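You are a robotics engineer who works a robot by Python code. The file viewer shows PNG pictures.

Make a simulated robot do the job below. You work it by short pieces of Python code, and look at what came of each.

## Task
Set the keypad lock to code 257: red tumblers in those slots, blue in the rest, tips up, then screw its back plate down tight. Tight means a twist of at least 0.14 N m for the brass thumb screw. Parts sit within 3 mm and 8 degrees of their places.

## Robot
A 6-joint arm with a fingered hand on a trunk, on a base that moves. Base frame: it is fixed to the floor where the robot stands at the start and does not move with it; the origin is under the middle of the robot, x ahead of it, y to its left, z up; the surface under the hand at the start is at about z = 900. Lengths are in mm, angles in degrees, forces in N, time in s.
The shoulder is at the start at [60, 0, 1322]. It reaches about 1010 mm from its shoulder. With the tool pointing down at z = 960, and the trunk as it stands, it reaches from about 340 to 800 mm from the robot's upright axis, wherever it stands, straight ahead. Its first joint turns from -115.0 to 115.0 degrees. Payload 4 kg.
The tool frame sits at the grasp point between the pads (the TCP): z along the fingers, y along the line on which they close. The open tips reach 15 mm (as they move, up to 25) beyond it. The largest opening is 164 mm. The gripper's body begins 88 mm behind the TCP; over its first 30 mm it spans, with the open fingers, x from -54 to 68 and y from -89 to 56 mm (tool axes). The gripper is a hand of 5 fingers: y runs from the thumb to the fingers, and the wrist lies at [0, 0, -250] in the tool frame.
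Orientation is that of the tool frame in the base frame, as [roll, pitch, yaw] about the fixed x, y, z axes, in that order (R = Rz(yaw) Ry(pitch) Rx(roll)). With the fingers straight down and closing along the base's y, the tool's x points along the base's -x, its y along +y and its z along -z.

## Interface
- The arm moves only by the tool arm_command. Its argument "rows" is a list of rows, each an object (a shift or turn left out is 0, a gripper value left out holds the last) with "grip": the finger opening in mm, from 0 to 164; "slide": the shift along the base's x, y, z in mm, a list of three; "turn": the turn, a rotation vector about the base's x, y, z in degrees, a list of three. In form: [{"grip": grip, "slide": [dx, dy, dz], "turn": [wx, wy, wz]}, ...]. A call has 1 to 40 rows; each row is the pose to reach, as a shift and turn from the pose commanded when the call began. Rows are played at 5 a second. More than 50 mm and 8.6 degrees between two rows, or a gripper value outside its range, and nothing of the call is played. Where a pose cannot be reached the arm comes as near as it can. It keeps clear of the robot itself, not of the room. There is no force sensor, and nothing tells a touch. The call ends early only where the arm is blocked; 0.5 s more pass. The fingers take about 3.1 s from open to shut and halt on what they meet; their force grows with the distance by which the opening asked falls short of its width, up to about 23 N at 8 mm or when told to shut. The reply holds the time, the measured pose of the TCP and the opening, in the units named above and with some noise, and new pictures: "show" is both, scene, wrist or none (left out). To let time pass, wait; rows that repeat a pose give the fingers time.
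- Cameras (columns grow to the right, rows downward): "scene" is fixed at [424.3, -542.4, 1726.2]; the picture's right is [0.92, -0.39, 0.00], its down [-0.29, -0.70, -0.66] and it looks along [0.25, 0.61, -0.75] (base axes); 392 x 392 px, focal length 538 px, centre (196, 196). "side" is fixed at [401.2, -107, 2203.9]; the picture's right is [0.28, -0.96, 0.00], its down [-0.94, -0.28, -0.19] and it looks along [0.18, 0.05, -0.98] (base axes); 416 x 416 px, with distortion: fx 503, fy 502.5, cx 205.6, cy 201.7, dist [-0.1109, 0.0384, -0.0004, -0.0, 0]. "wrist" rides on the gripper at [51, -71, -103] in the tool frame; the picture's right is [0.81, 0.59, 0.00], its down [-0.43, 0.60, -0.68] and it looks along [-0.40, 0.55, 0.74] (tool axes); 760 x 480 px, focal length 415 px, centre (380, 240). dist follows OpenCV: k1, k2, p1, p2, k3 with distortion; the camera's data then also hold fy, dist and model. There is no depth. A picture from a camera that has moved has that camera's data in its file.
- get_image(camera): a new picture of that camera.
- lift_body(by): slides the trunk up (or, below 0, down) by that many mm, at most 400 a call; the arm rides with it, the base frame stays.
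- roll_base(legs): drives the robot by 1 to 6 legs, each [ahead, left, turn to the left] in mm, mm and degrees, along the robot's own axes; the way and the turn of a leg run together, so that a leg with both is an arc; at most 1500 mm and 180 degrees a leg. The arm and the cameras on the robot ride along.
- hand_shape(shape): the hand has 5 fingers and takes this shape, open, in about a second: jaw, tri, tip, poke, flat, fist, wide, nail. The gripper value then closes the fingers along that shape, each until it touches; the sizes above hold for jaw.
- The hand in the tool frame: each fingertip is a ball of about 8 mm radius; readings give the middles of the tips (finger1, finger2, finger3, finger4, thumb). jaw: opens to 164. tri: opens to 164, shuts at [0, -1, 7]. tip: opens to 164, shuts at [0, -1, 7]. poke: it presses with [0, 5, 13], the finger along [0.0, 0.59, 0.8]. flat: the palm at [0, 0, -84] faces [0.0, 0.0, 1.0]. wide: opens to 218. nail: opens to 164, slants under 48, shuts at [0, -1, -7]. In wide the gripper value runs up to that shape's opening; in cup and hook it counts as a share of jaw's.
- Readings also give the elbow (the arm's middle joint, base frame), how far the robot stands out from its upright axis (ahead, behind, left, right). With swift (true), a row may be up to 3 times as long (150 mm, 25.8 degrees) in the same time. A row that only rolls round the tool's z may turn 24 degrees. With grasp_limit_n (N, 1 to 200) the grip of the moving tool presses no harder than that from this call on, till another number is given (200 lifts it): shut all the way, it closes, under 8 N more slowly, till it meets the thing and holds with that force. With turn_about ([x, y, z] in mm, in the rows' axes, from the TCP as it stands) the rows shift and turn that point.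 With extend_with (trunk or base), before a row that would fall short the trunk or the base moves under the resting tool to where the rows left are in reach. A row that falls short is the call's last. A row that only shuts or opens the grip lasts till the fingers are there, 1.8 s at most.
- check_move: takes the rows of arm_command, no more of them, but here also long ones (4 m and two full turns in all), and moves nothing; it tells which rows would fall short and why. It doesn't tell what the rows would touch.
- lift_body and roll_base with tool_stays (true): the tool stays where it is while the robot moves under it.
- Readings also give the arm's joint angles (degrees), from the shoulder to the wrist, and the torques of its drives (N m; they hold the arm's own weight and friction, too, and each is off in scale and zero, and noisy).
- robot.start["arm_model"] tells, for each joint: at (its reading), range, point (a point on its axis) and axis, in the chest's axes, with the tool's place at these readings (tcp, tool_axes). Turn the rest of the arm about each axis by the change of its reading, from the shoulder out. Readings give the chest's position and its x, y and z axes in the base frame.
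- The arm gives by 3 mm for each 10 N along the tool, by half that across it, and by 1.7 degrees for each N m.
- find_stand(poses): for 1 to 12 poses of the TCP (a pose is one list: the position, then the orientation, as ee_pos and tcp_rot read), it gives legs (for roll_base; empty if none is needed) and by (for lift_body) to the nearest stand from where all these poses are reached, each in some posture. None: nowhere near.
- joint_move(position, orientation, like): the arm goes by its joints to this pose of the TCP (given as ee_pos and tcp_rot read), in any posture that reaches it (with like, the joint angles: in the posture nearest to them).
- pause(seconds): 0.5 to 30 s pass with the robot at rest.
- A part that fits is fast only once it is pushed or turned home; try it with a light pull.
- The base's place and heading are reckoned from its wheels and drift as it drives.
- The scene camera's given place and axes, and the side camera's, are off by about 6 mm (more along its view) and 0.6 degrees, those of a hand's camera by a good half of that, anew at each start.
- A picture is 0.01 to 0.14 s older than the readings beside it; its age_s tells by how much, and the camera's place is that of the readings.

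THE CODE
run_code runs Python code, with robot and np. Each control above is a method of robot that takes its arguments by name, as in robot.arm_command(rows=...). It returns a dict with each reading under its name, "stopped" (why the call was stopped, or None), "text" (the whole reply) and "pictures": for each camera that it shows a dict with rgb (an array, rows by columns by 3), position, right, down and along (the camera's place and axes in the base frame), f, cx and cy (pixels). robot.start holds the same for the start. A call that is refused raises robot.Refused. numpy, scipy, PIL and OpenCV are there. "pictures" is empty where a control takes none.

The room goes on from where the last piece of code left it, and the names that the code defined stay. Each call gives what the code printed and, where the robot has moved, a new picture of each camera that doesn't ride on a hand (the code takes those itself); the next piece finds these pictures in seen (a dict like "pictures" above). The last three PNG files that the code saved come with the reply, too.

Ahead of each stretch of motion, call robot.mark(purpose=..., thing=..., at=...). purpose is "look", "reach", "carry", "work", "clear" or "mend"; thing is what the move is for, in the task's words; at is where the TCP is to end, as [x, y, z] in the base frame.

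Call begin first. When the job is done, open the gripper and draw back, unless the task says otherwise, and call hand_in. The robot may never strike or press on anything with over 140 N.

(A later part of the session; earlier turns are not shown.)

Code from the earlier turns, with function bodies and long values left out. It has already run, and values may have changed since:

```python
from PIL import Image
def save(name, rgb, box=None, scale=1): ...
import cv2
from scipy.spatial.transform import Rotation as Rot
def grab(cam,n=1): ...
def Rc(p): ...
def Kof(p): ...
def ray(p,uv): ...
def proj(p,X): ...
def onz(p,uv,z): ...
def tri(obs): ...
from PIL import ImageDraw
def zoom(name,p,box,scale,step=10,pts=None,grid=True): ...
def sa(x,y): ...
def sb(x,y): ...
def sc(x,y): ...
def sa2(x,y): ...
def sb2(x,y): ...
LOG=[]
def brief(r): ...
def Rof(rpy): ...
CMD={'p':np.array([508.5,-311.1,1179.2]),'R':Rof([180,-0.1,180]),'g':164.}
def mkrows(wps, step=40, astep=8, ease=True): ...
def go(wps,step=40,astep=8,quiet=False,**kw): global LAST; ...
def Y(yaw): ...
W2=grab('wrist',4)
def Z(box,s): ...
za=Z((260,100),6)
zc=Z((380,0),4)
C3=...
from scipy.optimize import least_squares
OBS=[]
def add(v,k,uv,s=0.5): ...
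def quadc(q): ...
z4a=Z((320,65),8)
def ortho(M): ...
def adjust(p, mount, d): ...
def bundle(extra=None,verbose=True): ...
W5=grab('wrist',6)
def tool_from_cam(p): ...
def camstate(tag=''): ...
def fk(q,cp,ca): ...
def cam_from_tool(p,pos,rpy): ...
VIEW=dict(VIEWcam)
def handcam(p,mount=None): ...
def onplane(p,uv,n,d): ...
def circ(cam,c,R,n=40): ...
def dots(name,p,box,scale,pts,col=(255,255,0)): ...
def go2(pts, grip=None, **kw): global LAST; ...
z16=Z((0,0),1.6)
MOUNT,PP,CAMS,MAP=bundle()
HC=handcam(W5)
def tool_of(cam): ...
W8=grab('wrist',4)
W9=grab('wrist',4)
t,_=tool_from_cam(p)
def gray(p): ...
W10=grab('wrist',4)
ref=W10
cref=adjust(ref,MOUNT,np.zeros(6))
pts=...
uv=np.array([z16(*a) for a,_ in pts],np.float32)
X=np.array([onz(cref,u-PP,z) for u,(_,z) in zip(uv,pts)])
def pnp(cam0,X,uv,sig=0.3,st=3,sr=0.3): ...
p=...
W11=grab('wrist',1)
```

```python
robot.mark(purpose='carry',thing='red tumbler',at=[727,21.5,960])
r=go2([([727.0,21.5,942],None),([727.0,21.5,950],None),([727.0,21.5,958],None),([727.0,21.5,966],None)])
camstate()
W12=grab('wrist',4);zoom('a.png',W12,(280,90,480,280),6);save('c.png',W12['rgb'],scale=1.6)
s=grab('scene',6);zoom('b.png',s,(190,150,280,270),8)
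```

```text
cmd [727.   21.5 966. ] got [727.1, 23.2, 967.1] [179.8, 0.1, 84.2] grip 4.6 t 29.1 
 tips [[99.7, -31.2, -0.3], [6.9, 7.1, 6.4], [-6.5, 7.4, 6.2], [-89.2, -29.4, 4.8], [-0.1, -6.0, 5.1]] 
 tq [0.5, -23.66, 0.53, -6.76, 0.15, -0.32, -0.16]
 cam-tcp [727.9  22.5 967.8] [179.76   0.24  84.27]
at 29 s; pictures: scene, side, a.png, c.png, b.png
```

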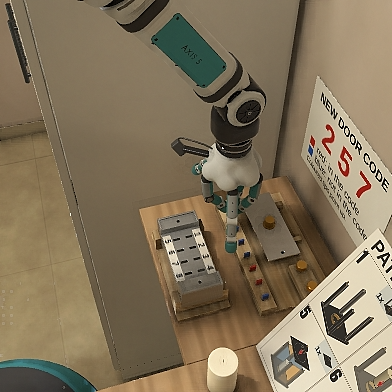

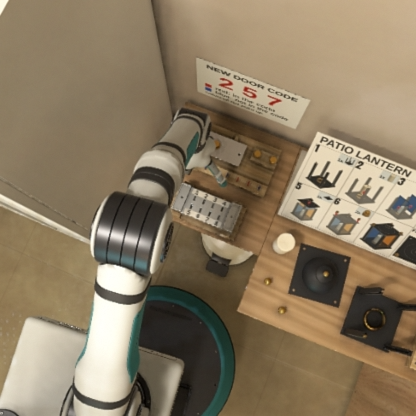

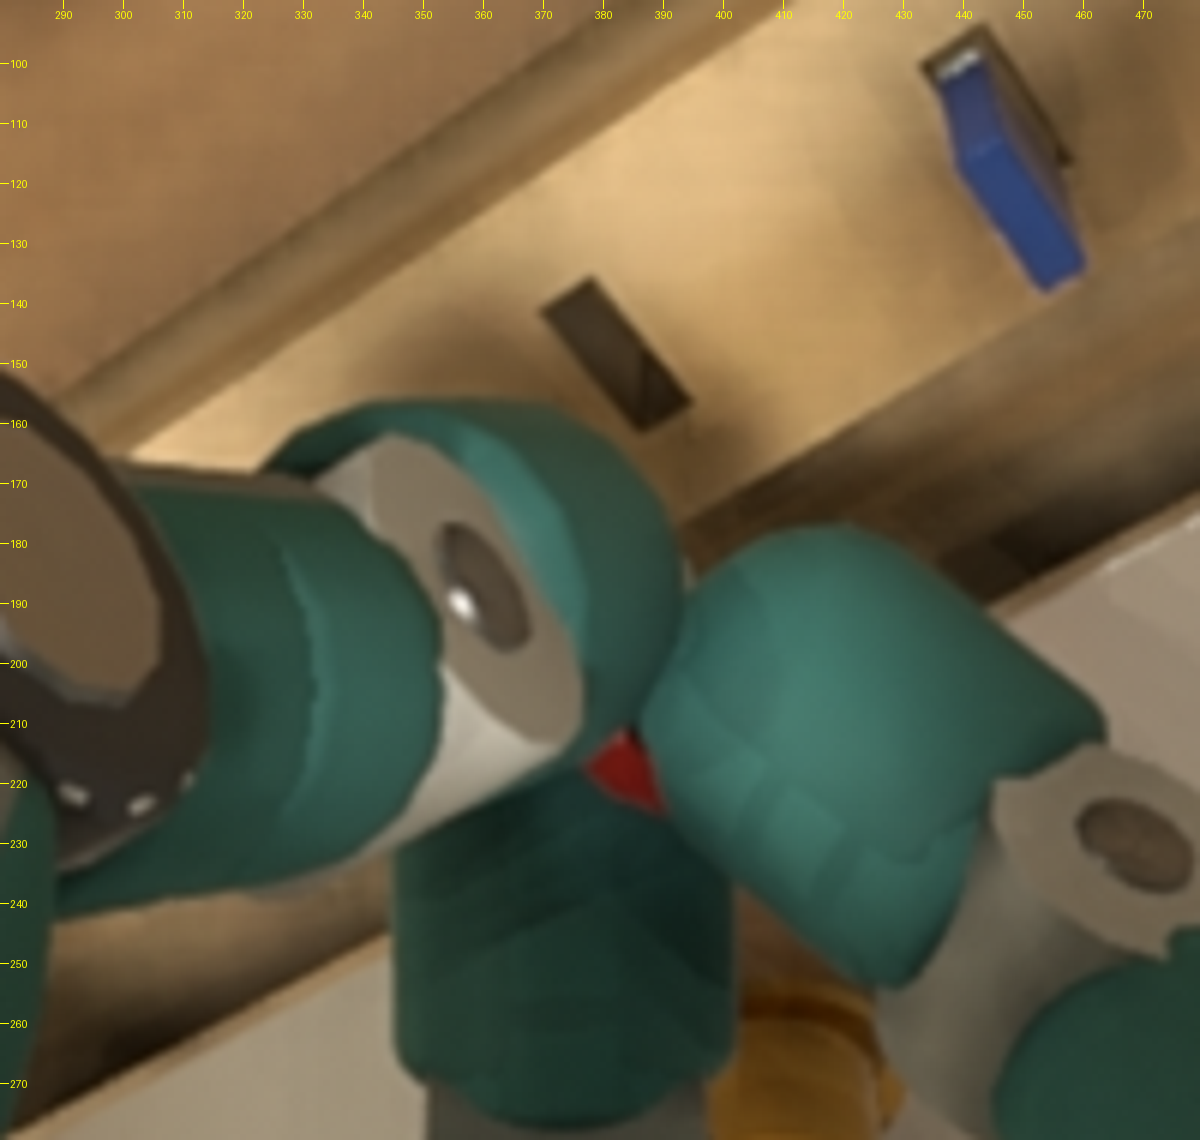

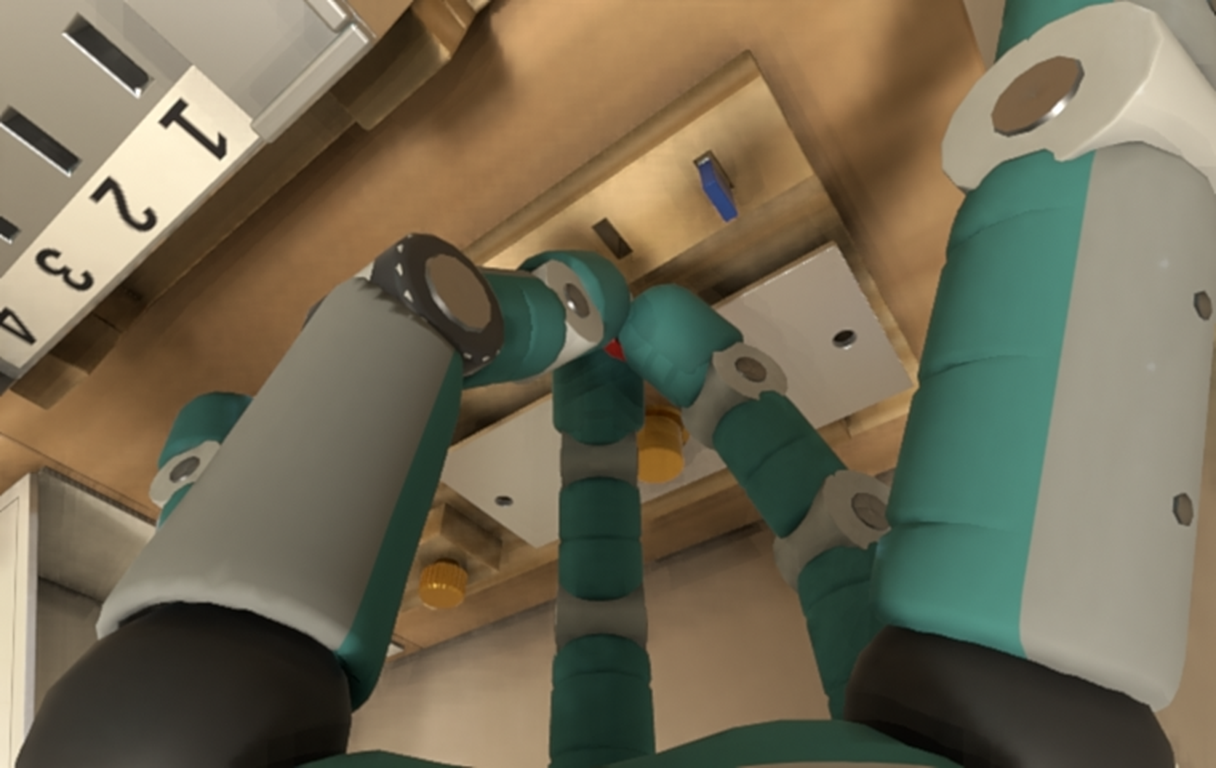

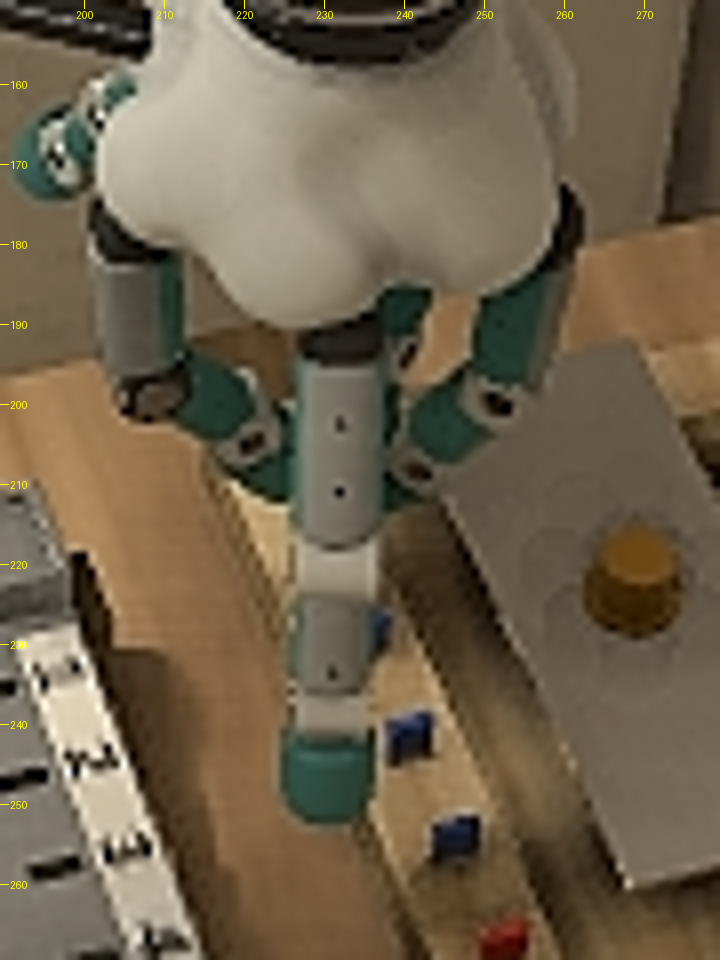

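```python
W12=grab('wrist',16)
def zoomc(name,p,box,scale,gain=1.0,pts=None):
    a=p['rgb'].astype(float);a=np.clip(255*(a/255*gain)**0.8,0,255).astype(np.uint8);return zoom(name,a,box,scale,step=5,pts=pts)
zoomc('a.png',W12,(360,150,420,235),12,1.5)
zoomc('b.png',W11,(360,150,420,235),12,1.5)
cW=adjust(W12,MOUNT,np.zeros(6));zz=Z((280,90),6)
P=np.array([onz(cW,zz(*u)-PP,917.6) for u in [(540,311),(591,275),(695,403),(645,435)]]);print(P.round(1),np.linalg.norm(P-np.roll(P,1,0),axis=1).round(2))
tp,Rt=tool_of(cW);print(tp,Rt.T@(P.mean(0)-tp))
for z in (7.5,20,25,30,35):
    print(z,(proj(HC,[[1.5,7.4,z],[1.5,-3.4,z],[-1.5,7.4,z]])+PP).round(1).tolist())
d=grab('side',6);zoom('c.png',d,(160,110,260,210),8)
```

```text
[[724.3  19.6 917.6]
 [724.6  24.  917.6]
 [736.8  22.9 917.6]
 [736.5  18.6 917.6]] [12.2   4.42 12.27  4.35]
[727.94314303  22.49537719 967.81549948] [-0.74255893  2.51523817 50.23017378]
7.5 [[396.3, 219.8], [377.7, 199.2], [389.1, 223.7]]
20 [[395.4, 197.9], [378.0, 177.8], [388.7, 201.8]]
25 [[395.1, 189.9], [378.1, 170.0], [388.6, 193.7]]
30 [[394.8, 182.3], [378.2, 162.5], [388.4, 186.0]]
35 [[394.5, 175.0], [378.3, 155.4], [388.3, 178.7]]
at 29 s; pictures: a.png, b.png, c.png
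```

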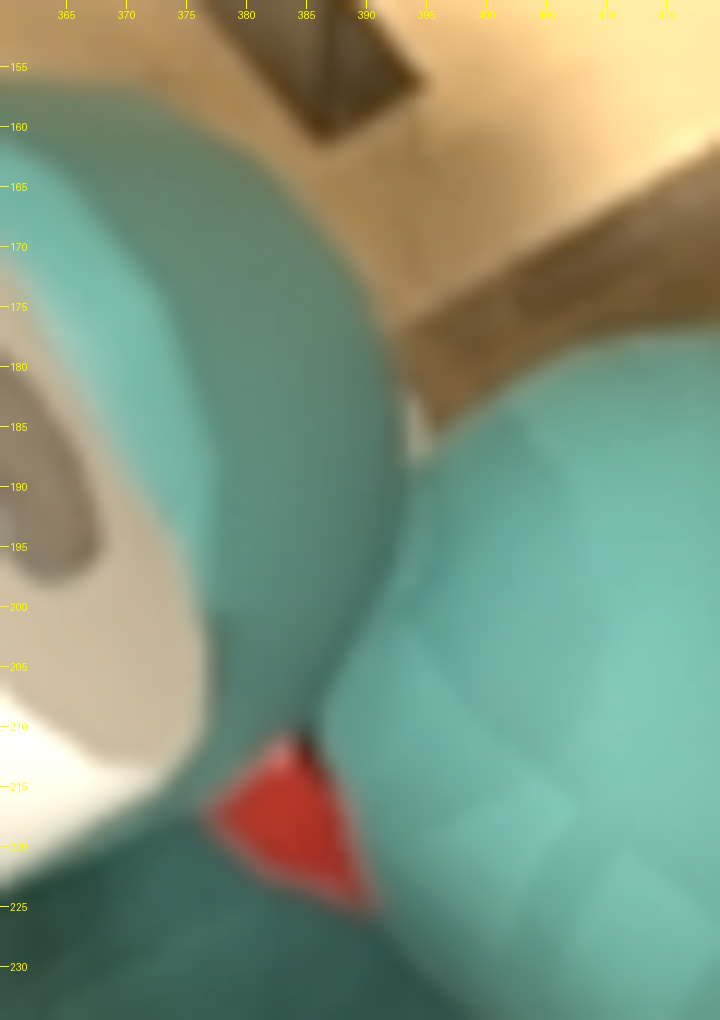

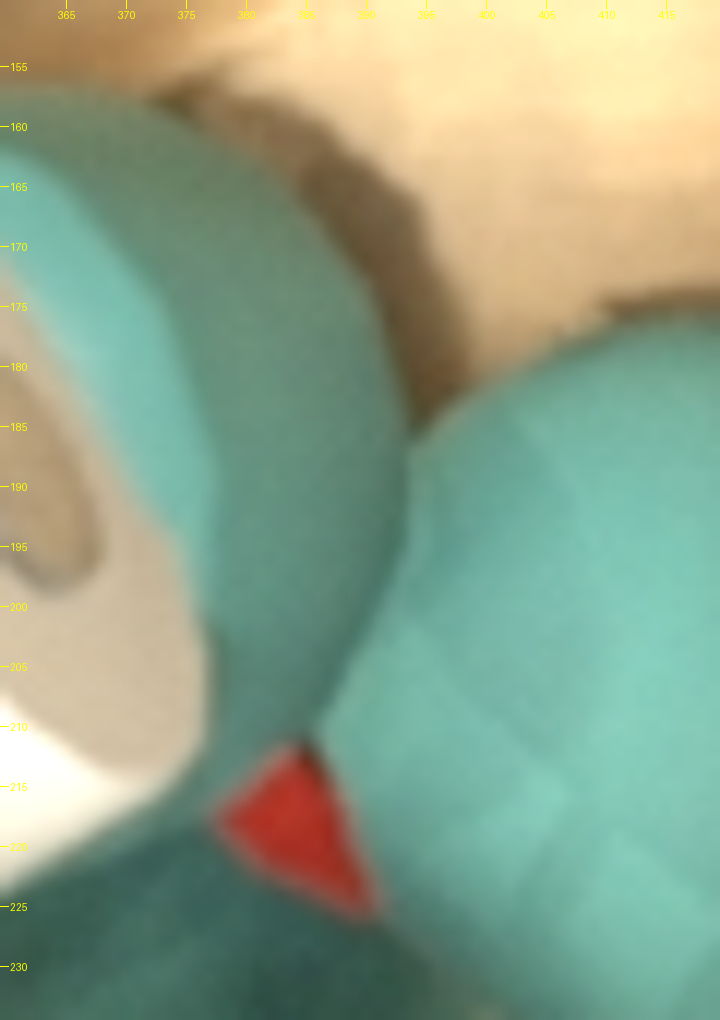

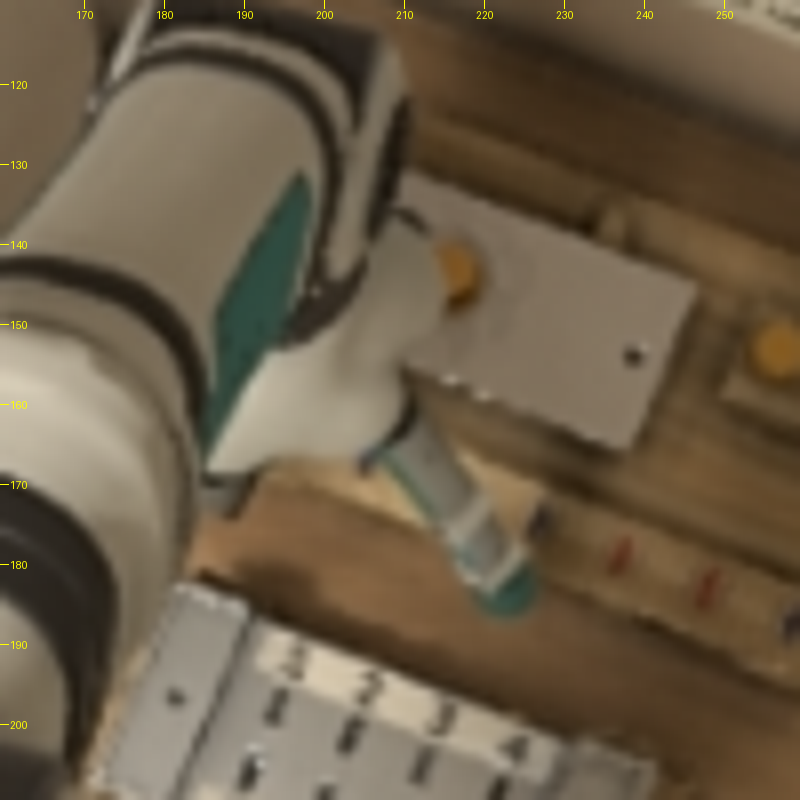

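```python
from scipy.ndimage import map_coordinates, gaussian_filter
def gr(p): return p['rgb'].astype(np.float32).mean(2)
def projp(c,X): return proj(c,X)+PP
def onzp(c,uv,z): return onz(c,np.array(uv,float)-PP,z)
def rect(c,X0,half,res=0.2,img=None):
    n=int(round(half/res));g=np.arange(-n,n+1)*res
    xx,yy=np.meshgrid(g,g);P=np.c_[X0[0]+xx.ravel(),X0[1]+yy.ravel(),np.full(xx.size,X0[2])]
    C=(P-c['position'])@Rc(c).T
    if C[:,2].min()<5: return None
    u=c['f']*C[:,0]/C[:,2]+c['cx']+PP[0];v=c['f']*C[:,1]/C[:,2]+c['cy']+PP[1]
    im=gr(c) if img is None else img
    out=map_coordinates(im,[v,u],order=1,mode='nearest').reshape(xx.shape).astype(np.float32)
    ins=((u>=0)&(u<=759)&(v>=0)&(v<=479)).reshape(xx.shape)
    return out,ins
def hp(a,s=1.2,S=12):
    a=np.log(a+12);return (gaussian_filter(a,s)-gaussian_filter(a,S)).astype(np.float32)
LM={}
def addlm(name,c,X,half):
    t,ins=rect(c,X,half+2);k=10
    LM[name]=dict(X=np.array(X,float),half=half,T=hp(t)[k:-k,k:-k].copy())
def match(c,name,search=3.0,img=None):
    L=LM[name];r=rect(c,L['X'],L['half']+search+2,img=img)
    if r is None: return None
    a,ins=r;k=int(round((search+2)/0.2))
    if ins[k:-k,k:-k].mean()<0.97: return None
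    a=hp(a)[10:-10,10:-10].copy();m=cv2.matchTemplate(a,L['T'],cv2.TM_CCOEFF_NORMED)
    j,i=np.unravel_index(m.argmax(),m.shape)
    if min(i,j)==0 or max(i,j)==m.shape[0]-1: return None
    di=0.5*(m[j,i-1]-m[j,i+1])/(m[j,i-1]-2*m[j,i]+m[j,i+1]);dj=0.5*(m[j-1,i]-m[j+1,i])/(m[j-1,i]-2*m[j,i]+m[j+1,i])
    n=(m.shape[0]-1)/2;d=np.array([(i+di-n)*0.2,(j+dj-n)*0.2,0])
    return projp(c,L['X']+d)[0],float(m.max())
# lock frame
SL=np.array([MAP['s%d'%i] for i in range(1,9)]);LC=SL.mean(0);ZS=LC[2]
A=np.array([[37.5,12.5,-12.5,-37.5]*2,[1]*4+[-1]*4]).T
co=np.linalg.lstsq(A,SL-LC,rcond=None)[0];print('lock',LC,co, np.degrees(np.arctan2(co[0,0],co[0,1])))
EA=np.array([co[0,0],co[0,1],0]);EA/=np.linalg.norm(EA);EB=np.array([EA[1],-EA[0],0]);EZ=np.array([0,0,1.])
def LW(a,b,z=None): return np.array([LC[0],LC[1],0])+a*EA+b*EB+EZ*(ZS if z is None else z)
def WL(X): d=np.array(X)-LC;return np.array([d@EA,d@EB,X[2]])
c3=CAMS['W3']
for k in C3: print(k,WL(onzp(c3,za(*quadc(C3[k])),ZS)).round(2))
def topview(c,a0,a1,b0,b1,z,res=0.15):
    aa,bb=np.meshgrid(np.arange(a1,a0,-res),np.arange(b1,b0,-res));P=LW(0,0,z)+aa.reshape(-1,1)*EA+bb.reshape(-1,1)*EB
    C=(P-c['position'])@Rc(c).T;u=c['f']*C[:,0]/C[:,2]+c['cx']+PP[0];v=c['f']*C[:,1]/C[:,2]+c['cy']+PP[1]
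    o=cv2.remap(c['rgb'],u.reshape(aa.shape).astype(np.float32),v.reshape(aa.shape).astype(np.float32),cv2.INTER_CUBIC)
    im=Image.fromarray(o);d=ImageDraw.Draw(im)
    for a in range(int(np.ceil(a0/10))*10,int(a1)+1,10): x=(a1-a)/res;d.line([x,0,x,8],fill=(255,255,0));d.text((x-6,9),str(a),fill=(255,255,0))
    for b in range(int(np.ceil(b0/10))*10,int(b1)+1,10): y=(b1-b)/res;d.line([0,y,8,y],fill=(255,255,0));d.text((10,y-5),str(b),fill=(255,255,0))
    return im
topview(c3,-90,90,-45,45,ZS).save('a.png')
topview(c3,-90,90,-45,45,962.1).save('b.png')
```

```text
lock [617.27074415 -42.98224422 949.34442787] [[ 9.97885969e-02  9.96158103e-01 -2.94260011e-03]
 [ 1.14984134e+01 -1.09179557e+00  4.14100520e-02]] 5.720432696575197
s5 [ 37.49 -11.63 949.34]
s6 [ 12.57 -11.71 949.34]
s7 [-12.58 -11.6  949.34]
s8 [-37.66 -11.56 949.34]
s1 [ 37.68  11.48 949.34]
s2 [ 12.54  11.74 949.34]
s3 [-12.48  11.45 949.34]
s4 [-37.58  11.74 949.34]
at 29 s; pictures: a.png, b.png
```

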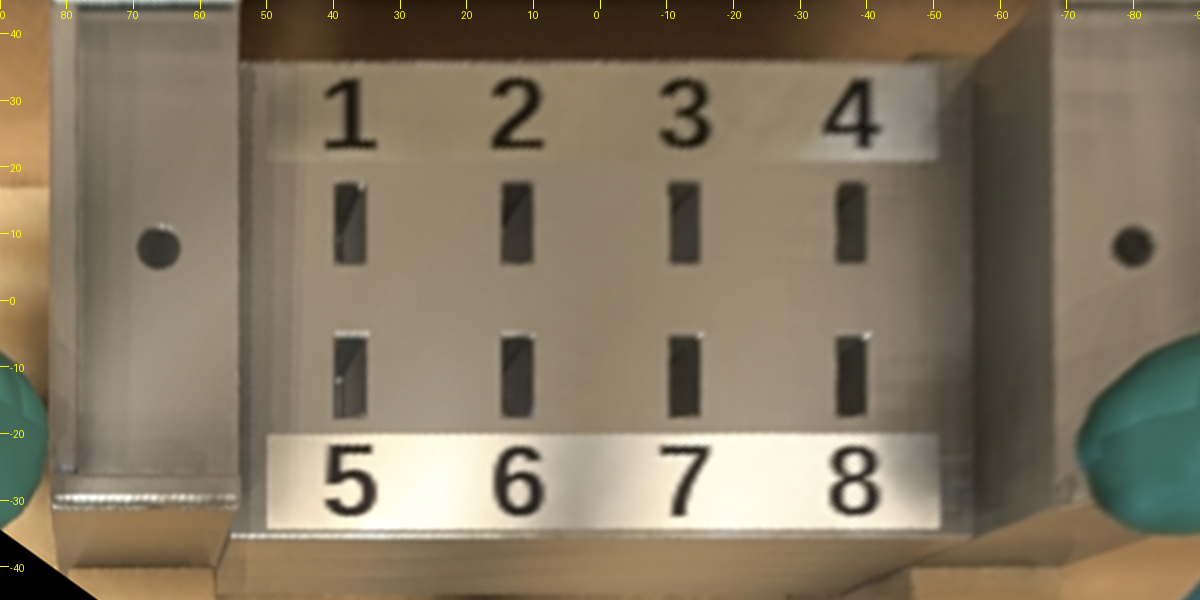

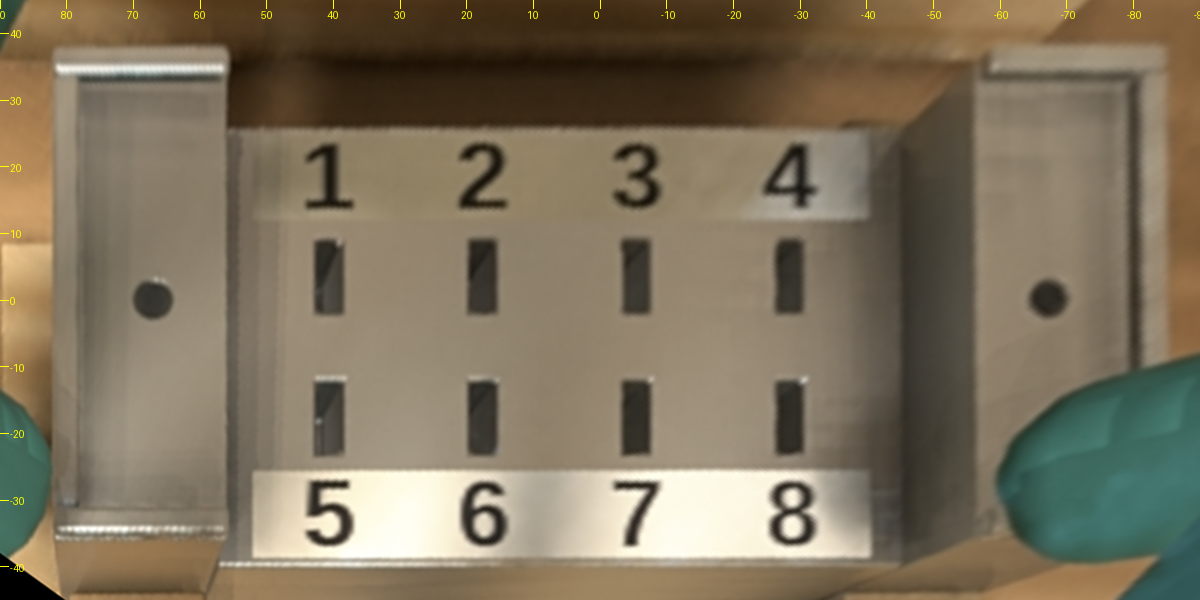

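```python
SLOT={i+1:LW([37.6,12.53,-12.53,-37.6][i%4],11.6 if i<4 else -11.6) for i in range(8)}
for i in range(8): addlm('d%d'%(i+1),c3,LW([37.6,12.53,-12.53,-37.6][i%4],27.8 if i<4 else -27.0),5.8)
VIEW.update(W8=W8,W9=W9,W10=W10,W12=W12)
for v in ['W1','W2','W3','W5','W7','W8','W9','W10','W12']:
    c=CAMS[v] if v in CAMS else adjust(VIEW[v],MOUNT,np.zeros(6));out=[]
    for k in LM:
        m=match(c,k)
        if m and m[1]>0.8: add(v,k,m[0],0.3 if v!='W1' else 0.5);out.append((k,round(m[1],2),(m[0]-projp(c,LM[k]['X'])[0]).round(1).tolist()))
    print(v,out)
# plate holes and neighbours
c4=CAMS['W4']
addlm('pLm',c4,MAP['pL'],4.5);addlm('pRm',c4,MAP['pR'],4.5)
for v in ['W2','W3','W4','W5','W7','W8','W9','W10','W12']:
    c=CAMS[v] if v in CAMS else adjust(VIEW[v],MOUNT,np.zeros(6));out=[]
    for k in ('pLm','pRm'):
        m=match(c,k)
        if m and m[1]>0.75:
            out.append((k,round(m[1],2),(m[0]-projp(c,LM[k]['X'])[0]).round(1).tolist()))
            if not any(o[0]==v and o[1]==k[:2] for o in OBS): add(v,k[:2],m[0],0.5)
    print(v,out)
zz=Z((280,110),6)
for v,d in {'W8':{'t1':[(535,578),(583,551),(699,671),(652,699)],'t0':[(1024,297),(1072,268),(1179,407),(1126,444)],'t2':[(134,806),(172,785),(291,888),(254,911)]},
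 'W9':{'t1':[(560,582),(607,555),(723,675),(676,703)],'t0':[(1049,304),(1096,275),(1200,412),(1147,449)],'t2':[(161,810),(199,789),(316,890),(280,912)]},
 'W10':{'t1':[(532,586),(580,561),(695,681),(651,708)],'t0':[(1014,317),(1062,288),(1167,426),(1115,460)],'t2':[(139,816),(177,794),(296,895),(258,917)]}}.items():
    for k,q in d.items(): add(v,k,zz(*quadc(q)),0.4)
zz=Z((280,90),6)
add('W12','t0',zz(*quadc([(957,166),(998,137),(1089,264),(1045,295)])),0.4)
add('W12','r1a',zz(540,311),.4);add('W12','r1b',zz(591,275),.4);add('W12','r1d',zz(695,403),.4)
zz=Z((280,110),6)
add('W9','r1a',zz(549,437),.5);add('W9','r1b',zz(609,396),.5);add('W9','r1d',zz(727,531),.5)
for k,u in dict(r1a=(537,434),r1b=(601,391),r1d=(720,548)).items(): add('W4',k,z4a(*u),.5)
import inspect
src=inspect.getsource(bundle) if False else None
def bundle(verbose=True):
    keys=sorted({o[1] for o in OBS if sum(1 for q in OBS if q[1]==o[1])>1});vs=list(VIEW)
    X0=np.array([tri([(VIEW[v],uv) for v,kk,uv,s in OBS if kk==k])[0] if k not in MAP else MAP[k] for k in keys])
    for i,k in enumerate(keys):
        if k in LM: X0[i]=LM[k]['X']
    nv=len(vs)
    def unpack(x): return x[:6],x[6:8],x[8:8+6*nv].reshape(-1,6),x[8+6*nv:].reshape(-1,3)
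    byv={v:[o for o in OBS if o[0]==v and o[1] in keys] for v in vs}
    idx={v:[keys.index(o[1]) for o in byv[v]] for v in vs};UV={v:np.array([o[2] for o in byv[v]]) for v in vs};SG={v:np.array([o[3] for o in byv[v]])[:,None] for v in vs}
    def cams(m,D): return {v:adjust(VIEW[v],m if v[0]=='W' else np.zeros(6),D[i]) for i,v in enumerate(vs)}
    fl=[i for i,k in enumerate(keys) if k[0] in 'ds' and k[1].isdigit()];tt=[i for i,k in enumerate(keys) if k[0]=='t'];rr=[i for i,k in enumerate(keys) if k[0]=='r']
    def res(x):
        m,pp,D,X=unpack(x);out=[m[:3]/2.5,m[3:]/0.3,pp/0.5];C=cams(m,D)
        for g in (fl,tt,rr): out.append((X[g,2]-X[g,2].mean())/0.1)
        for i,v in enumerate(vs):
            if v[0]!='W': out+= [D[i,:3]/6,D[i,3:]/0.5]
            elif v=='W0': out+= [D[i,:3]/np.array([3,3,0.8]),D[i,3:]/0.15]
            else: out+=[D[i,:3]/0.8,D[i,3:]/0.08]
            if byv[v]: out.append(((proj(C[v],X[idx[v]])+(pp if v[0]=='W' else -0.5)-UV[v])/SG[v]).ravel())
        return np.concatenate(out)
    s=least_squares(res,np.concatenate([np.zeros(8+6*nv),X0.ravel()]),loss='soft_l1',f_scale=2,max_nfev=25)
    m,pp,D,X=unpack(s.x)
    if verbose:
        print('rms',np.sqrt(np.mean(s.fun**2)).round(2),'mount',m.round(2),'pp',pp.round(2))
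        for i,v in enumerate(vs): print(v,D[i].round(2))
    return m,pp,cams(m,D),dict(zip(keys,X))
MOUNT,PP,CAMS,MAP=bundle();HC=handcam(W5)
for v in ['W2','W3','W4','W5','W7','W8','W9','W10','W12']:
    tp,Rt=tool_of(CAMS[v]);print(v,tp.round(2),Rot.from_matrix(Rt).as_euler('xyz',degrees=True).round(2))
for k in MAP: print(k,MAP[k].round(2),end='; ')
```

```text
W1 [('d4', 0.82, [0.7, 0.5]), ('d7', 0.83, [0.4, 0.4])]
W2 [('d2', 0.99, [0.0, -0.9]), ('d3', 0.98, [0.1, -0.9]), ('d4', 0.99, [0.0, -0.9]), ('d7', 0.99, [0.0, -1.3]), ('d8', 0.99, [0.2, -1.2])]
W3 [('d1', 1.0, [-0.0, -0.0]), ('d2', 1.0, [-0.0, -0.0]), ('d3', 1.0, [-0.0, -0.0]), ('d4', 1.0, [-0.0, -0.0]), ('d5', 1.0, [0.0, -0.0]), ('d6', 1.0, [0.0, 0.0]), ('d7', 1.0, [-0.0, -0.0]), ('d8', 1.0, [0.0, 0.0])]
W5 [('d1', 0.97, [-1.2, -1.1]), ('d2', 0.97, [-1.1, -1.3])]
W7 [('d1', 0.97, [-3.7, -0.9]), ('d2', 0.97, [-3.8, -0.5])]
W8 [('d1', 0.96, [2.8, 7.2])]
W9 [('d1', 0.97, [4.9, 3.9])]
W10 [('d1', 0.96, [-1.5, 0.8])]
W12 [('d1', 0.97, [1.8, 3.4]), ('d2', 0.97, [1.7, 3.2]), ('d3', 0.97, [1.5, 2.8])]
W2 [('pRm', 0.89, [-0.5, 0.4])]
W3 [('pRm', 0.96, [-0.1, 0.4])]
W4 [('pLm', 1.0, [-0.0, -0.0]), ('pRm', 1.0, [-0.0, -0.0])]
W5 [('pRm', 0.97, [0.4, 0.1])]
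W7 [('pLm', 0.94, [0.3, -0.6]), ('pRm', 0.97, [-0.0, 0.5])]
W8 [('pLm', 0.92, [1.6, 3.7])]
W9 [('pLm', 0.91, [0.5, 1.1]), ('pRm', 0.95, [2.0, 0.9])]
W10 [('pLm', 0.9, [2.4, 0.6]), ('pRm', 0.94, [1.7, 1.4])]
W12 [('pLm', 0.98, [2.1, 2.2]), ('pRm', 0.98, [2.0, 2.2])]
rms 0.48 mount [ 0.76  0.53  1.74 -0.02 -0.11 -0.12] pp [-0.13  0.01]
S0 [-1.42 -3.86  3.33 -0.1   0.18 -0.03]
D0 [ 0.3   0.42  1.97  0.14 -0.1   0.11]
W0 [ 0.11  0.97  0.19  0.02 -0.02  0.05]
W1 [-0.03  0.05  0.53  0.03 -0.07  0.04]
W2 [ 0.32  0.27 -0.22 -0.03  0.    0.03]
W3 [ 1.09  0.02  0.35  0.04 -0.05  0.02]
W4 [-0.38  0.63 -0.67  0.05  0.07 -0.02]
W5 [ 1.11 -0.35  1.   -0.   -0.01  0.  ]
W7 [ 0.33 -0.52 -0.64 -0.03 -0.02  0.04]
W8 [-1.07  0.37 -0.42  0.01  0.02 -0.02]
W9 [-0.81  0.35  0.9   0.03  0.01 -0.05]
W10 [ 0.22 -0.61 -0.48 -0.   -0.01 -0.04]
W12 [-0.71 -0.22 -0.48 -0.    0.03 -0.01]
W2 [ 585.86  -99.36 1076.8 ] [1.7978e+02 1.6000e-01 8.4290e+01]
W3 [ 602.3   -15.75 1005.11] [179.89   0.36  84.3 ]
W4 [720.79  18.31 991.96] [179.95   0.19  84.24]
W5 [728.02  20.64 953.  ] [179.73   0.18  84.28]
W7 [727.24  21.95 950.46] [179.84   0.33  84.29]
W8 [728.7   21.02 936.26] [179.67   0.29  84.24]
W9 [727.1   20.6  937.02] [179.76   0.24  84.23]
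W10 [727.26  22.41 937.61] [179.8    0.27  84.25]
W12 [727.17  22.25 967.31] [179.78   0.24  84.25]
d1 [648.82  -8.07 949.87]; d2 [646.26 -32.89 949.85]; d3 [643.7  -57.68 949.84]; d4 [641.12 -82.5  949.85]; d7 [589.34 -52.08 949.86]; d8 [586.81 -76.88 949.85]; hL [624.63  23.95 962.28]; hR [ 610.9  -109.29  962.37]; knob [793.29 -16.96 931.57]; pL [800.5   49.87 915.97]; pR [786.36 -83.25 916.52]; pcFR [816.07 -96.67 915.12]; pcNR [754.74 -90.58 915.03]; r1a [723.38  19.62 917.59]; r1b [723.68  24.06 917.59]; r1d [735.78  22.91 917.59]; r3a [717.32 -40.03 917.6 ]; r3b [717.49 -35.73 917.58]; r4a [714.33 -69.79 917.59]; r4b [714.53 -65.36 917.59]; r5a [711.38 -99.65 917.59]; r5b [711.49 -95.43 917.59]; s1 [633.01  -6.45 949.78]; s2 [630.41 -31.26 949.84]; s3 [627.72 -56.18 949.81]; s4 [625.38 -81.06 949.82]; s5 [609.8   -4.16 949.84]; s6 [607.26 -28.96 949.8 ]; s7 [604.95 -53.98 949.81]; s8 [602.39 -78.78 949.83]; sc1 [ 797.39 -129.4   933.64]; sc2 [ 792.8  -173.01  933.43]; t0 [732.46  51.06 930.8 ]; t1 [729.68  21.18 930.83]; t2 [726.54  -8.55 930.81]; t3 [723.65 -38.42 930.83]; t4 [720.56 -67.93 930.83]; t5 [717.18 -97.65 930.81]; t6 [ 714.32 -127.37  930.81]; t7 [ 711.3  -157.27  930.82];
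at 29 s; pictures: none, as the robot has not moved
```

```python
def reset_lock():
    global SL,LC,ZS,EA,EB,SLOT,c3
    SL=np.array([MAP['s%d'%i] for i in range(1,9)]);LC=SL.mean(0);ZS=LC[2]
    co=np.linalg.lstsq(A,SL-LC,rcond=None)[0]
    EA=np.array([co[0,0],co[0,1],0]);EA/=np.linalg.norm(EA);EB=np.array([EA[1],-EA[0],0])
    pa=np.linalg.norm(co[0]);pb=np.linalg.norm(co[1]);print('scale',pa,pb,'yaw',np.degrees(np.arctan2(EA[0],EA[1])))
    SLOT={i+1:LW(pa*[37.5,12.5,-12.5,-37.5][i%4],pb if i<4 else -pb) for i in range(8)}
    c3=CAMS['W3']
    for i in range(8): addlm('d%d'%(i+1),c3,LW([37.6,12.53,-12.53,-37.6][i%4],27.8 if i<4 else -27.0),5.8)
    addlm('pLm',CAMS['W4'],MAP['pL'],4.5);addlm('pRm',CAMS['W4'],MAP['pR'],4.5)
    addlm('hLm',c3,MAP['hL'],4.5);addlm('hRm',c3,MAP['hR'],4.5)
reset_lock()
for k in C3: print(k,(onzp(c3,za(*quadc(C3[k])),ZS)-SLOT[int(k[1])]).round(2))
def locate(p,names=None,thr=0.85,verbose=True,st=1.0):
    c0=adjust(p,MOUNT,np.zeros(6));c=c0;img=gr(p)
    for it in range(2):
        X=[];U=[];N=[];S=[]
        for k in (names or LM):
            m=match(c,k,search=4 if it==0 else 1.6,img=img)
            if m and m[1]>thr: X.append(LM[k]['X']);U.append(m[0]);N.append(k);S.append(0.3 if k[0]=='d' else 0.7)
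        if not X: print('no landmarks');return c0
        c,s=pnp(c0,np.array(X),np.array(U),sig=np.array(S)[:,None],st=st,sr=0.08)
    tp,Rt=tool_of(c)
    if verbose: print('located',tp.round(2),Rot.from_matrix(Rt).as_euler('xyz',degrees=True).round(2),'-cmd',(tp-CMD['p']).round(2),'corr',s.x.round(2),{k:np.round(e,1).tolist() for k,e in zip(N,projp(c,np.array(X))-np.array(U))})
    return c
def intool(c,X):
    tp,Rt=tool_of(c);return Rt.T@(np.array(X)-tp)
def rectpts(C,la=4.45,lb=12.3): return np.array([C+sa*la/2*EA+sb*lb/2*EB for sa,sb in ((-1,-1),(1,-1),(1,1),(-1,1))])
def arc(p0,p1,zt,n=None,up=0.3,down=0.3):
    # smooth lift-carry-lower path
    p0=np.array(p0,float);p1=np.array(p1,float)
    d=np.linalg.norm(p1[:2]-p0[:2]);n=n or max(4,int(np.ceil(d/22))+2);out=[]
    for i in range(1,n+1):
        s=i/n;e=s*s*(3-2*s);xy=p0[:2]+(p1[:2]-p0[:2])*e
        if s<up: z=p0[2]+(zt-p0[2])*np.sin(s/up*np.pi/2)
        elif s>1-down: z=p1[2]+(zt-p1[2])*np.sin((1-s)/down*np.pi/2)
        else: z=zt
        out.append(np.array([xy[0],xy[1],z]))
    return out
HOLD=np.array([-0.25,2.7])
def hand_for(slot,hold,z): 
    q=slot-hold[0]*EA-hold[1]*EB;return np.array([q[0],q[1],z])
tg=hand_for(SLOT[2],HOLD,991)-np.array([0,0.5,0]);print(tg)
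robot.mark(purpose='carry',thing='red tumbler',at=tg.tolist())
r=go2([([727,21.5,980],None)]+[(q,None) for q in arc([727,21.5,980],tg+[0,0,4],1002)]+[(tg,None)])
W13=grab('wrist',6);c=locate(W13);print('slot in tool',intool(c,SLOT[2]).round(2))
save('c.png',W13['rgb'],scale=1.6);zoomc('a.png',W13,(345,130,435,235),10,1.2,pts=projp(c,rectpts(SLOT[2])))
```

```text
scale 1.0002309915803622 11.570119190058518 yaw 5.749836594515751
s5 [-0.06 -0.05  0.  ]
s6 [-0.17  0.13  0.  ]
s7 [-0.11  0.07  0.  ]
s8 [-0.12  0.1   0.  ]
s1 [-0.12  0.11  0.  ]
s2 [0.08 0.04 0.  ]
s3 [-0.26  0.14  0.  ]
s4 [-0.01  0.12  0.  ]
[627.71773586 -31.30484183 991.        ]
cmd [627.7 -31.3 991. ] got [627.8, -29.5, 991.2] [179.9, 0.1, 84.3] grip 4.9 t 31.5 
 tips [[99.7, -31.2, -0.3], [6.1, 7.9, 5.4], [-6.6, 8.6, 6.0], [-89.2, -29.4, 4.8], [-0.1, -6.0, 5.1]] 
 tq [1.18, -19.78, 0.45, -6.47, 0.1, -0.4, -0.24]
located [627.66 -29.54 992.47] [179.87   0.26  84.29] -cmd [-0.06  1.77  1.47] corr [-0.39  0.46 -1.12  0.    0.02  0.04] {'d1': [0.0, -0.1], 'd5': [-0.0, -0.0], 'd6': [-0.1, -0.0], 'd7': [0.0, -0.0], 'd8': [0.1, 0.1], 'hLm': [-0.1, -0.0]}
slot in tool [-1.31  2.79 42.66]
at 31 s; pictures: scene, side, c.png, a.png
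```

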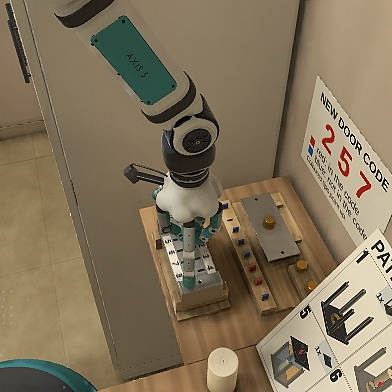

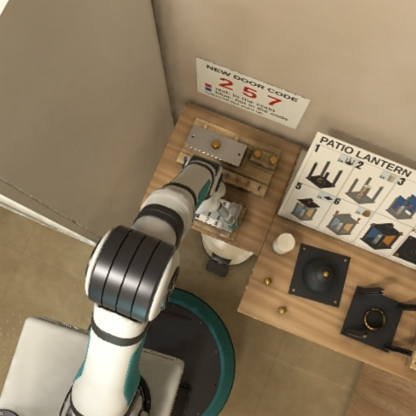

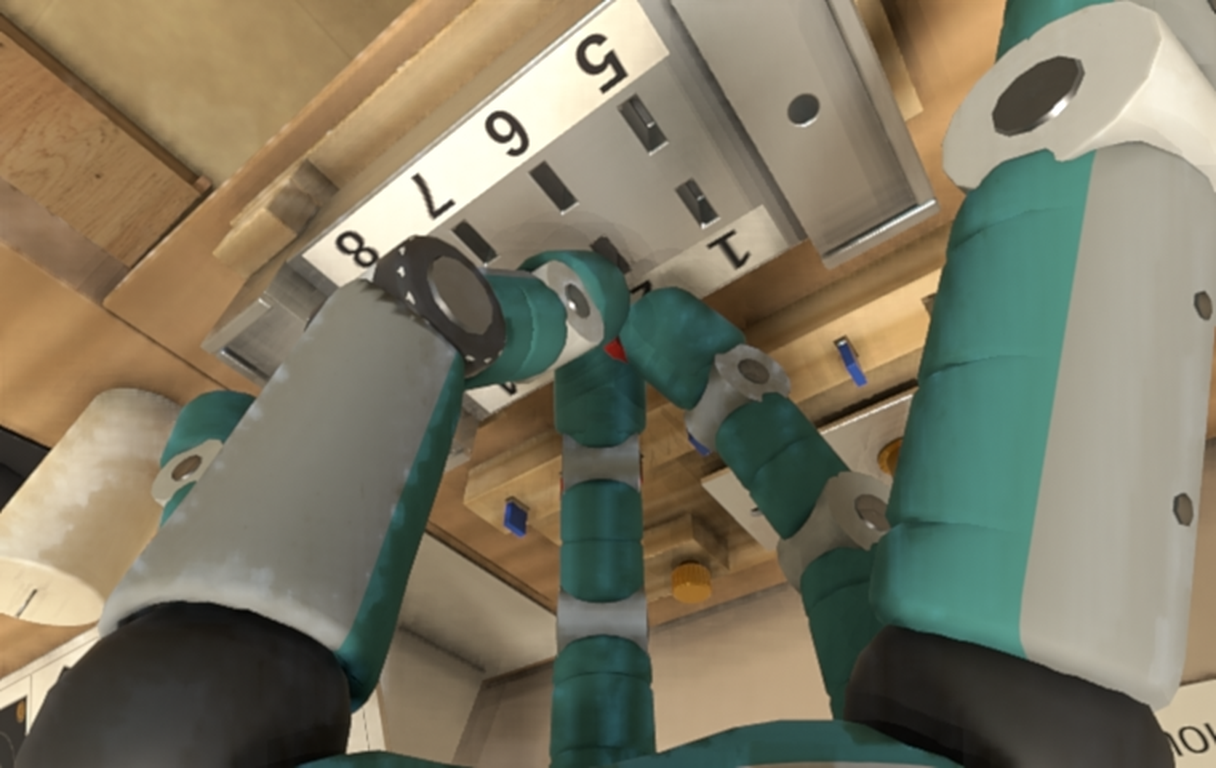

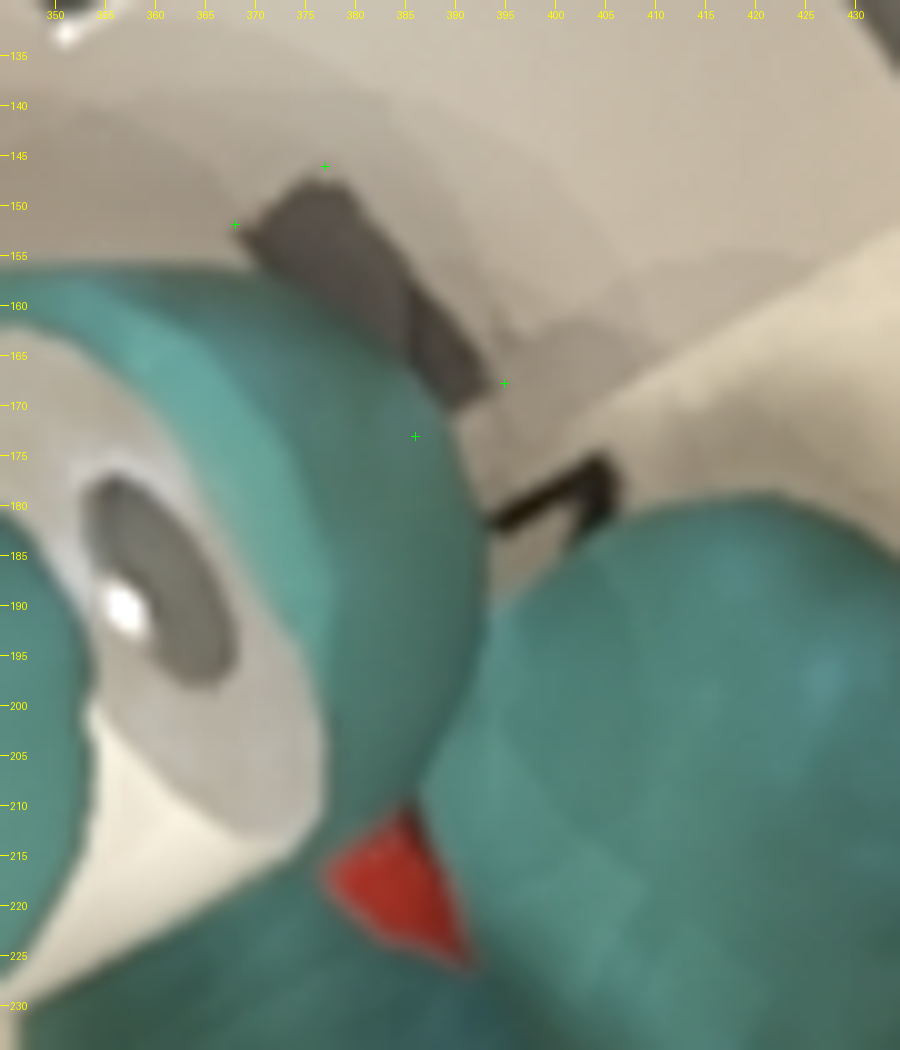

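```python
W13=grab('wrist',24)
def side_by_side(name,ps,box,scale,gain=1.3):
    ims=[zoomc(None,p,box,scale,gain) for p in ps]
    W=sum(i.width for i in ims);o=Image.new('RGB',(W,ims[0].height));x=0
    for i in ims:o.paste(i,(x,0));x+=i.width
    o.save(name)
def zoomc(name,p,box,scale,gain=1.0,pts=None):
    a=p['rgb'].astype(float);a=np.clip(255*(a/255*gain)**0.8,0,255).astype(np.uint8);return zoom(name,a,box,scale,step=5,pts=pts)
side_by_side('a.png',[W11,W12,W13],(372,170,408,232),12)
np.set_printoptions(linewidth=200)
for p in (W12,W13):
    print(p['rgb'][178:192,390:401,0]);print(p['rgb'][178:192,390:401,2])
s=grab('scene',8);zoom('b.png',s,(150,180,240,290),8)
```

```text
[[51 58 67 72 70 68 64 61 59 58 59]
 [48 52 60 68 69 69 68 64 61 60 61]
 [47 49 56 65 68 69 68 66 63 64 64]
 [46 47 52 62 66 67 69 69 69 66 62]
 [46 46 51 62 69 67 69 71 70 65 59]
 [45 46 49 63 79 70 67 68 67 64 62]
 [45 45 46 62 86 74 63 64 65 65 62]
 [45 44 44 59 87 78 63 64 65 61 55]
 [44 43 43 57 86 82 67 63 59 54 51]
 [43 42 42 55 81 78 64 57 54 51 50]
 [42 42 42 51 65 61 54 52 51 50 49]
 [42 41 40 43 51 48 48 49 49 49 49]
 [42 40 38 39 45 46 46 48 49 50 50]
 [41 39 37 38 45 47 46 47 49 50 50]]
[[53 48 42 36 30 28 25 24 22 22 21]
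 [53 48 42 36 30 28 28 24 23 22 22]
 [55 49 42 37 31 28 27 25 24 24 25]
 [55 50 43 38 31 28 27 27 27 26 26]
 [56 52 46 45 39 29 28 28 29 29 31]
 [56 54 49 51 54 36 28 29 32 38 47]
 [57 55 49 54 65 44 29 33 42 54 61]
 [57 55 48 53 69 53 38 47 57 64 67]
 [57 55 48 53 71 63 54 59 66 68 70]
 [57 55 49 53 72 69 63 65 69 71 73]
 [57 55 51 53 64 63 63 68 72 73 75]
 [57 55 51 51 59 60 64 70 73 75 77]
 [57 55 51 52 60 63 67 72 75 78 80]
 [56 54 51 53 63 68 69 73 77 79 81]]
[[ 51  61  84  95  97  98 102 101  79  59  36]
 [ 50  55  73  93  95  88  74  60  36  22  21]
 [ 47  49  60  81  81  59  36  22  17  29  48]
 [ 46  47  48  52  45  26  16  23  39  64  86]
 [ 46  46  45  39  30  22  32  56  76  93  99]
 [ 45  45  45  47  56  54  67  89  96  99  95]
 [ 45  45  45  55  79  86  93  98  98  98  89]
 [ 44  45  44  56  85  95  97  97  96  94  82]
 [ 43  44  43  55  84  93  95  94  91  83  69]
 [ 43  43  43  55  84  92  93  91  81  66  54]
 [ 43  43  43  54  82  89  87  79  65  53  47]
 [ 43  42  42  55  78  83  77  64  53  47  45]
 [ 42  41  40  53  74  74  64  54  48  46  44]
 [ 42  40  38  48  68  65  55  48  46  45  44]]
[[58 58 70 74 73 75 79 78 58 41 22]
 [59 57 63 75 75 68 55 43 21  8  9]
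 [60 55 56 69 65 43 22  9  4 16 34]
 [60 57 51 47 35 15  4 10 24 47 68]
 [61 59 52 38 23 10 18 40 56 71 78]
 [61 59 54 48 49 40 49 68 73 75 73]
 [62 60 55 55 69 70 72 74 73 74 71]
 [61 60 54 56 75 77 75 73 73 75 71]
 [61 59 53 55 74 76 74 74 74 73 68]
 [60 59 52 54 74 77 77 78 76 69 65]
 [60 58 52 55 75 79 81 79 73 68 67]
 [61 58 53 60 80 85 84 78 72 71 70]
 [61 58 54 65 87 91 85 78 75 73 72]
 [61 58 56 69 92 94 86 79 76 75 73]]
at 31 s; pictures: a.png, b.png
```

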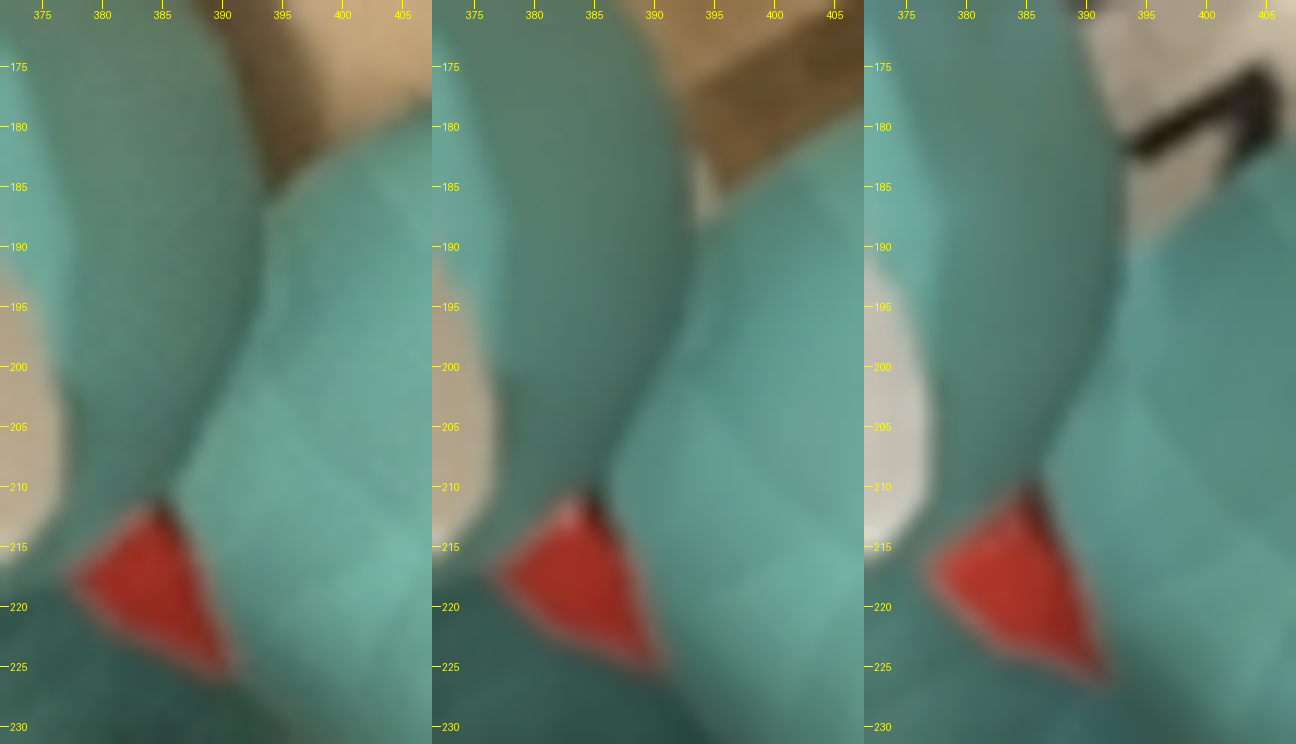

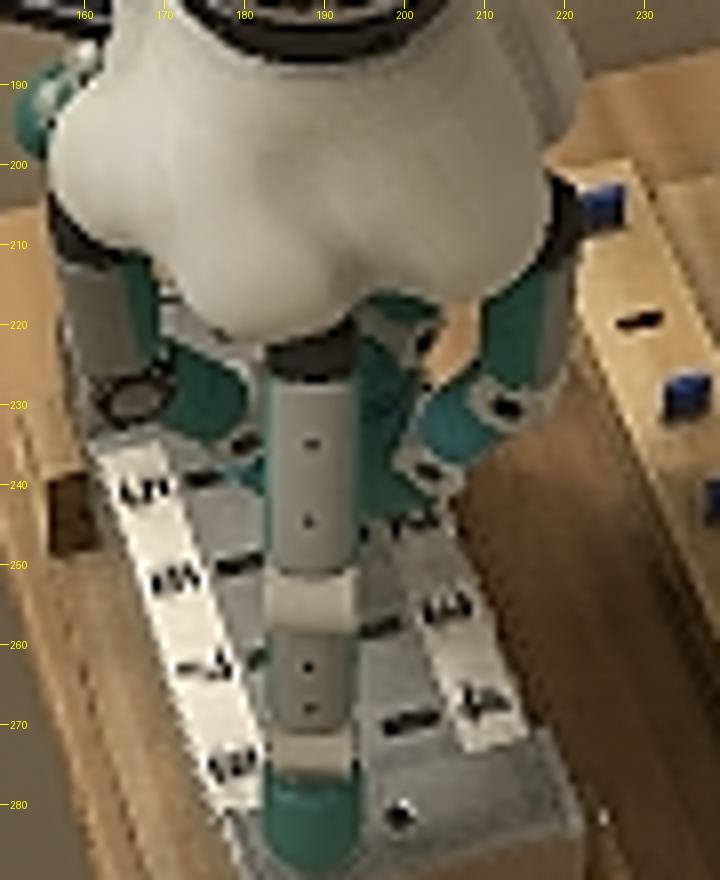

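```python
c13=locate(W13)
zoomc('a.png',W13,(375,45,460,155),10,1.3)
zoomc('b.png',W2,(415,20,505,120),10,1.3)
for uv in [zc(205,280),zc(365,172),zc(286,404),zc(435,308)]:
    X=onplane(CAMS['W2'],uv-PP,EB,EB@(LW(0,-11.57+6.15)));X2=onplane(CAMS['W2'],uv-PP,EB,EB@(LW(0,11.57+6.15)));print(WL(X).round(1),WL(X2).round(1))
# table and tray heights
print(tri([(CAMS['W12'],z16(752,51)-PP),(CAMS['W7'],z16(764,72)-PP),(CAMS['W10'],z16(772,96)-PP),(CAMS['W4'],z16(763,33)-PP)]))
```

```text
located [627.66 -29.54 992.47] [179.87   0.26  84.29] -cmd [-0.06  1.77  1.47] corr [-0.39  0.46 -1.12  0.    0.02  0.05] {'d1': [0.0, -0.1], 'd5': [-0.0, -0.0], 'd6': [-0.1, -0.0], 'd7': [0.0, -0.0], 'd8': [0.1, 0.1], 'hLm': [-0.1, -0.0]}
[-38.6  -5.4 934.8] [-46.3  17.7 872.3]
[-12.9  -5.4 935.7] [-14.   17.7 873.4]
[-32.2  -5.4 984.8] [-38.3  17.7 935.1]
[-12.5  -5.4 984.7] [-13.4  17.7 935. ]
(array([723.29218175,  72.10939361, 894.36275595]), [array([-0.4,  0.1]), array([0.3, 0.8]), array([ 0.2, -0.7]), array([-0.1, -0.2])])
at 31 s; pictures: a.png, b.png
```

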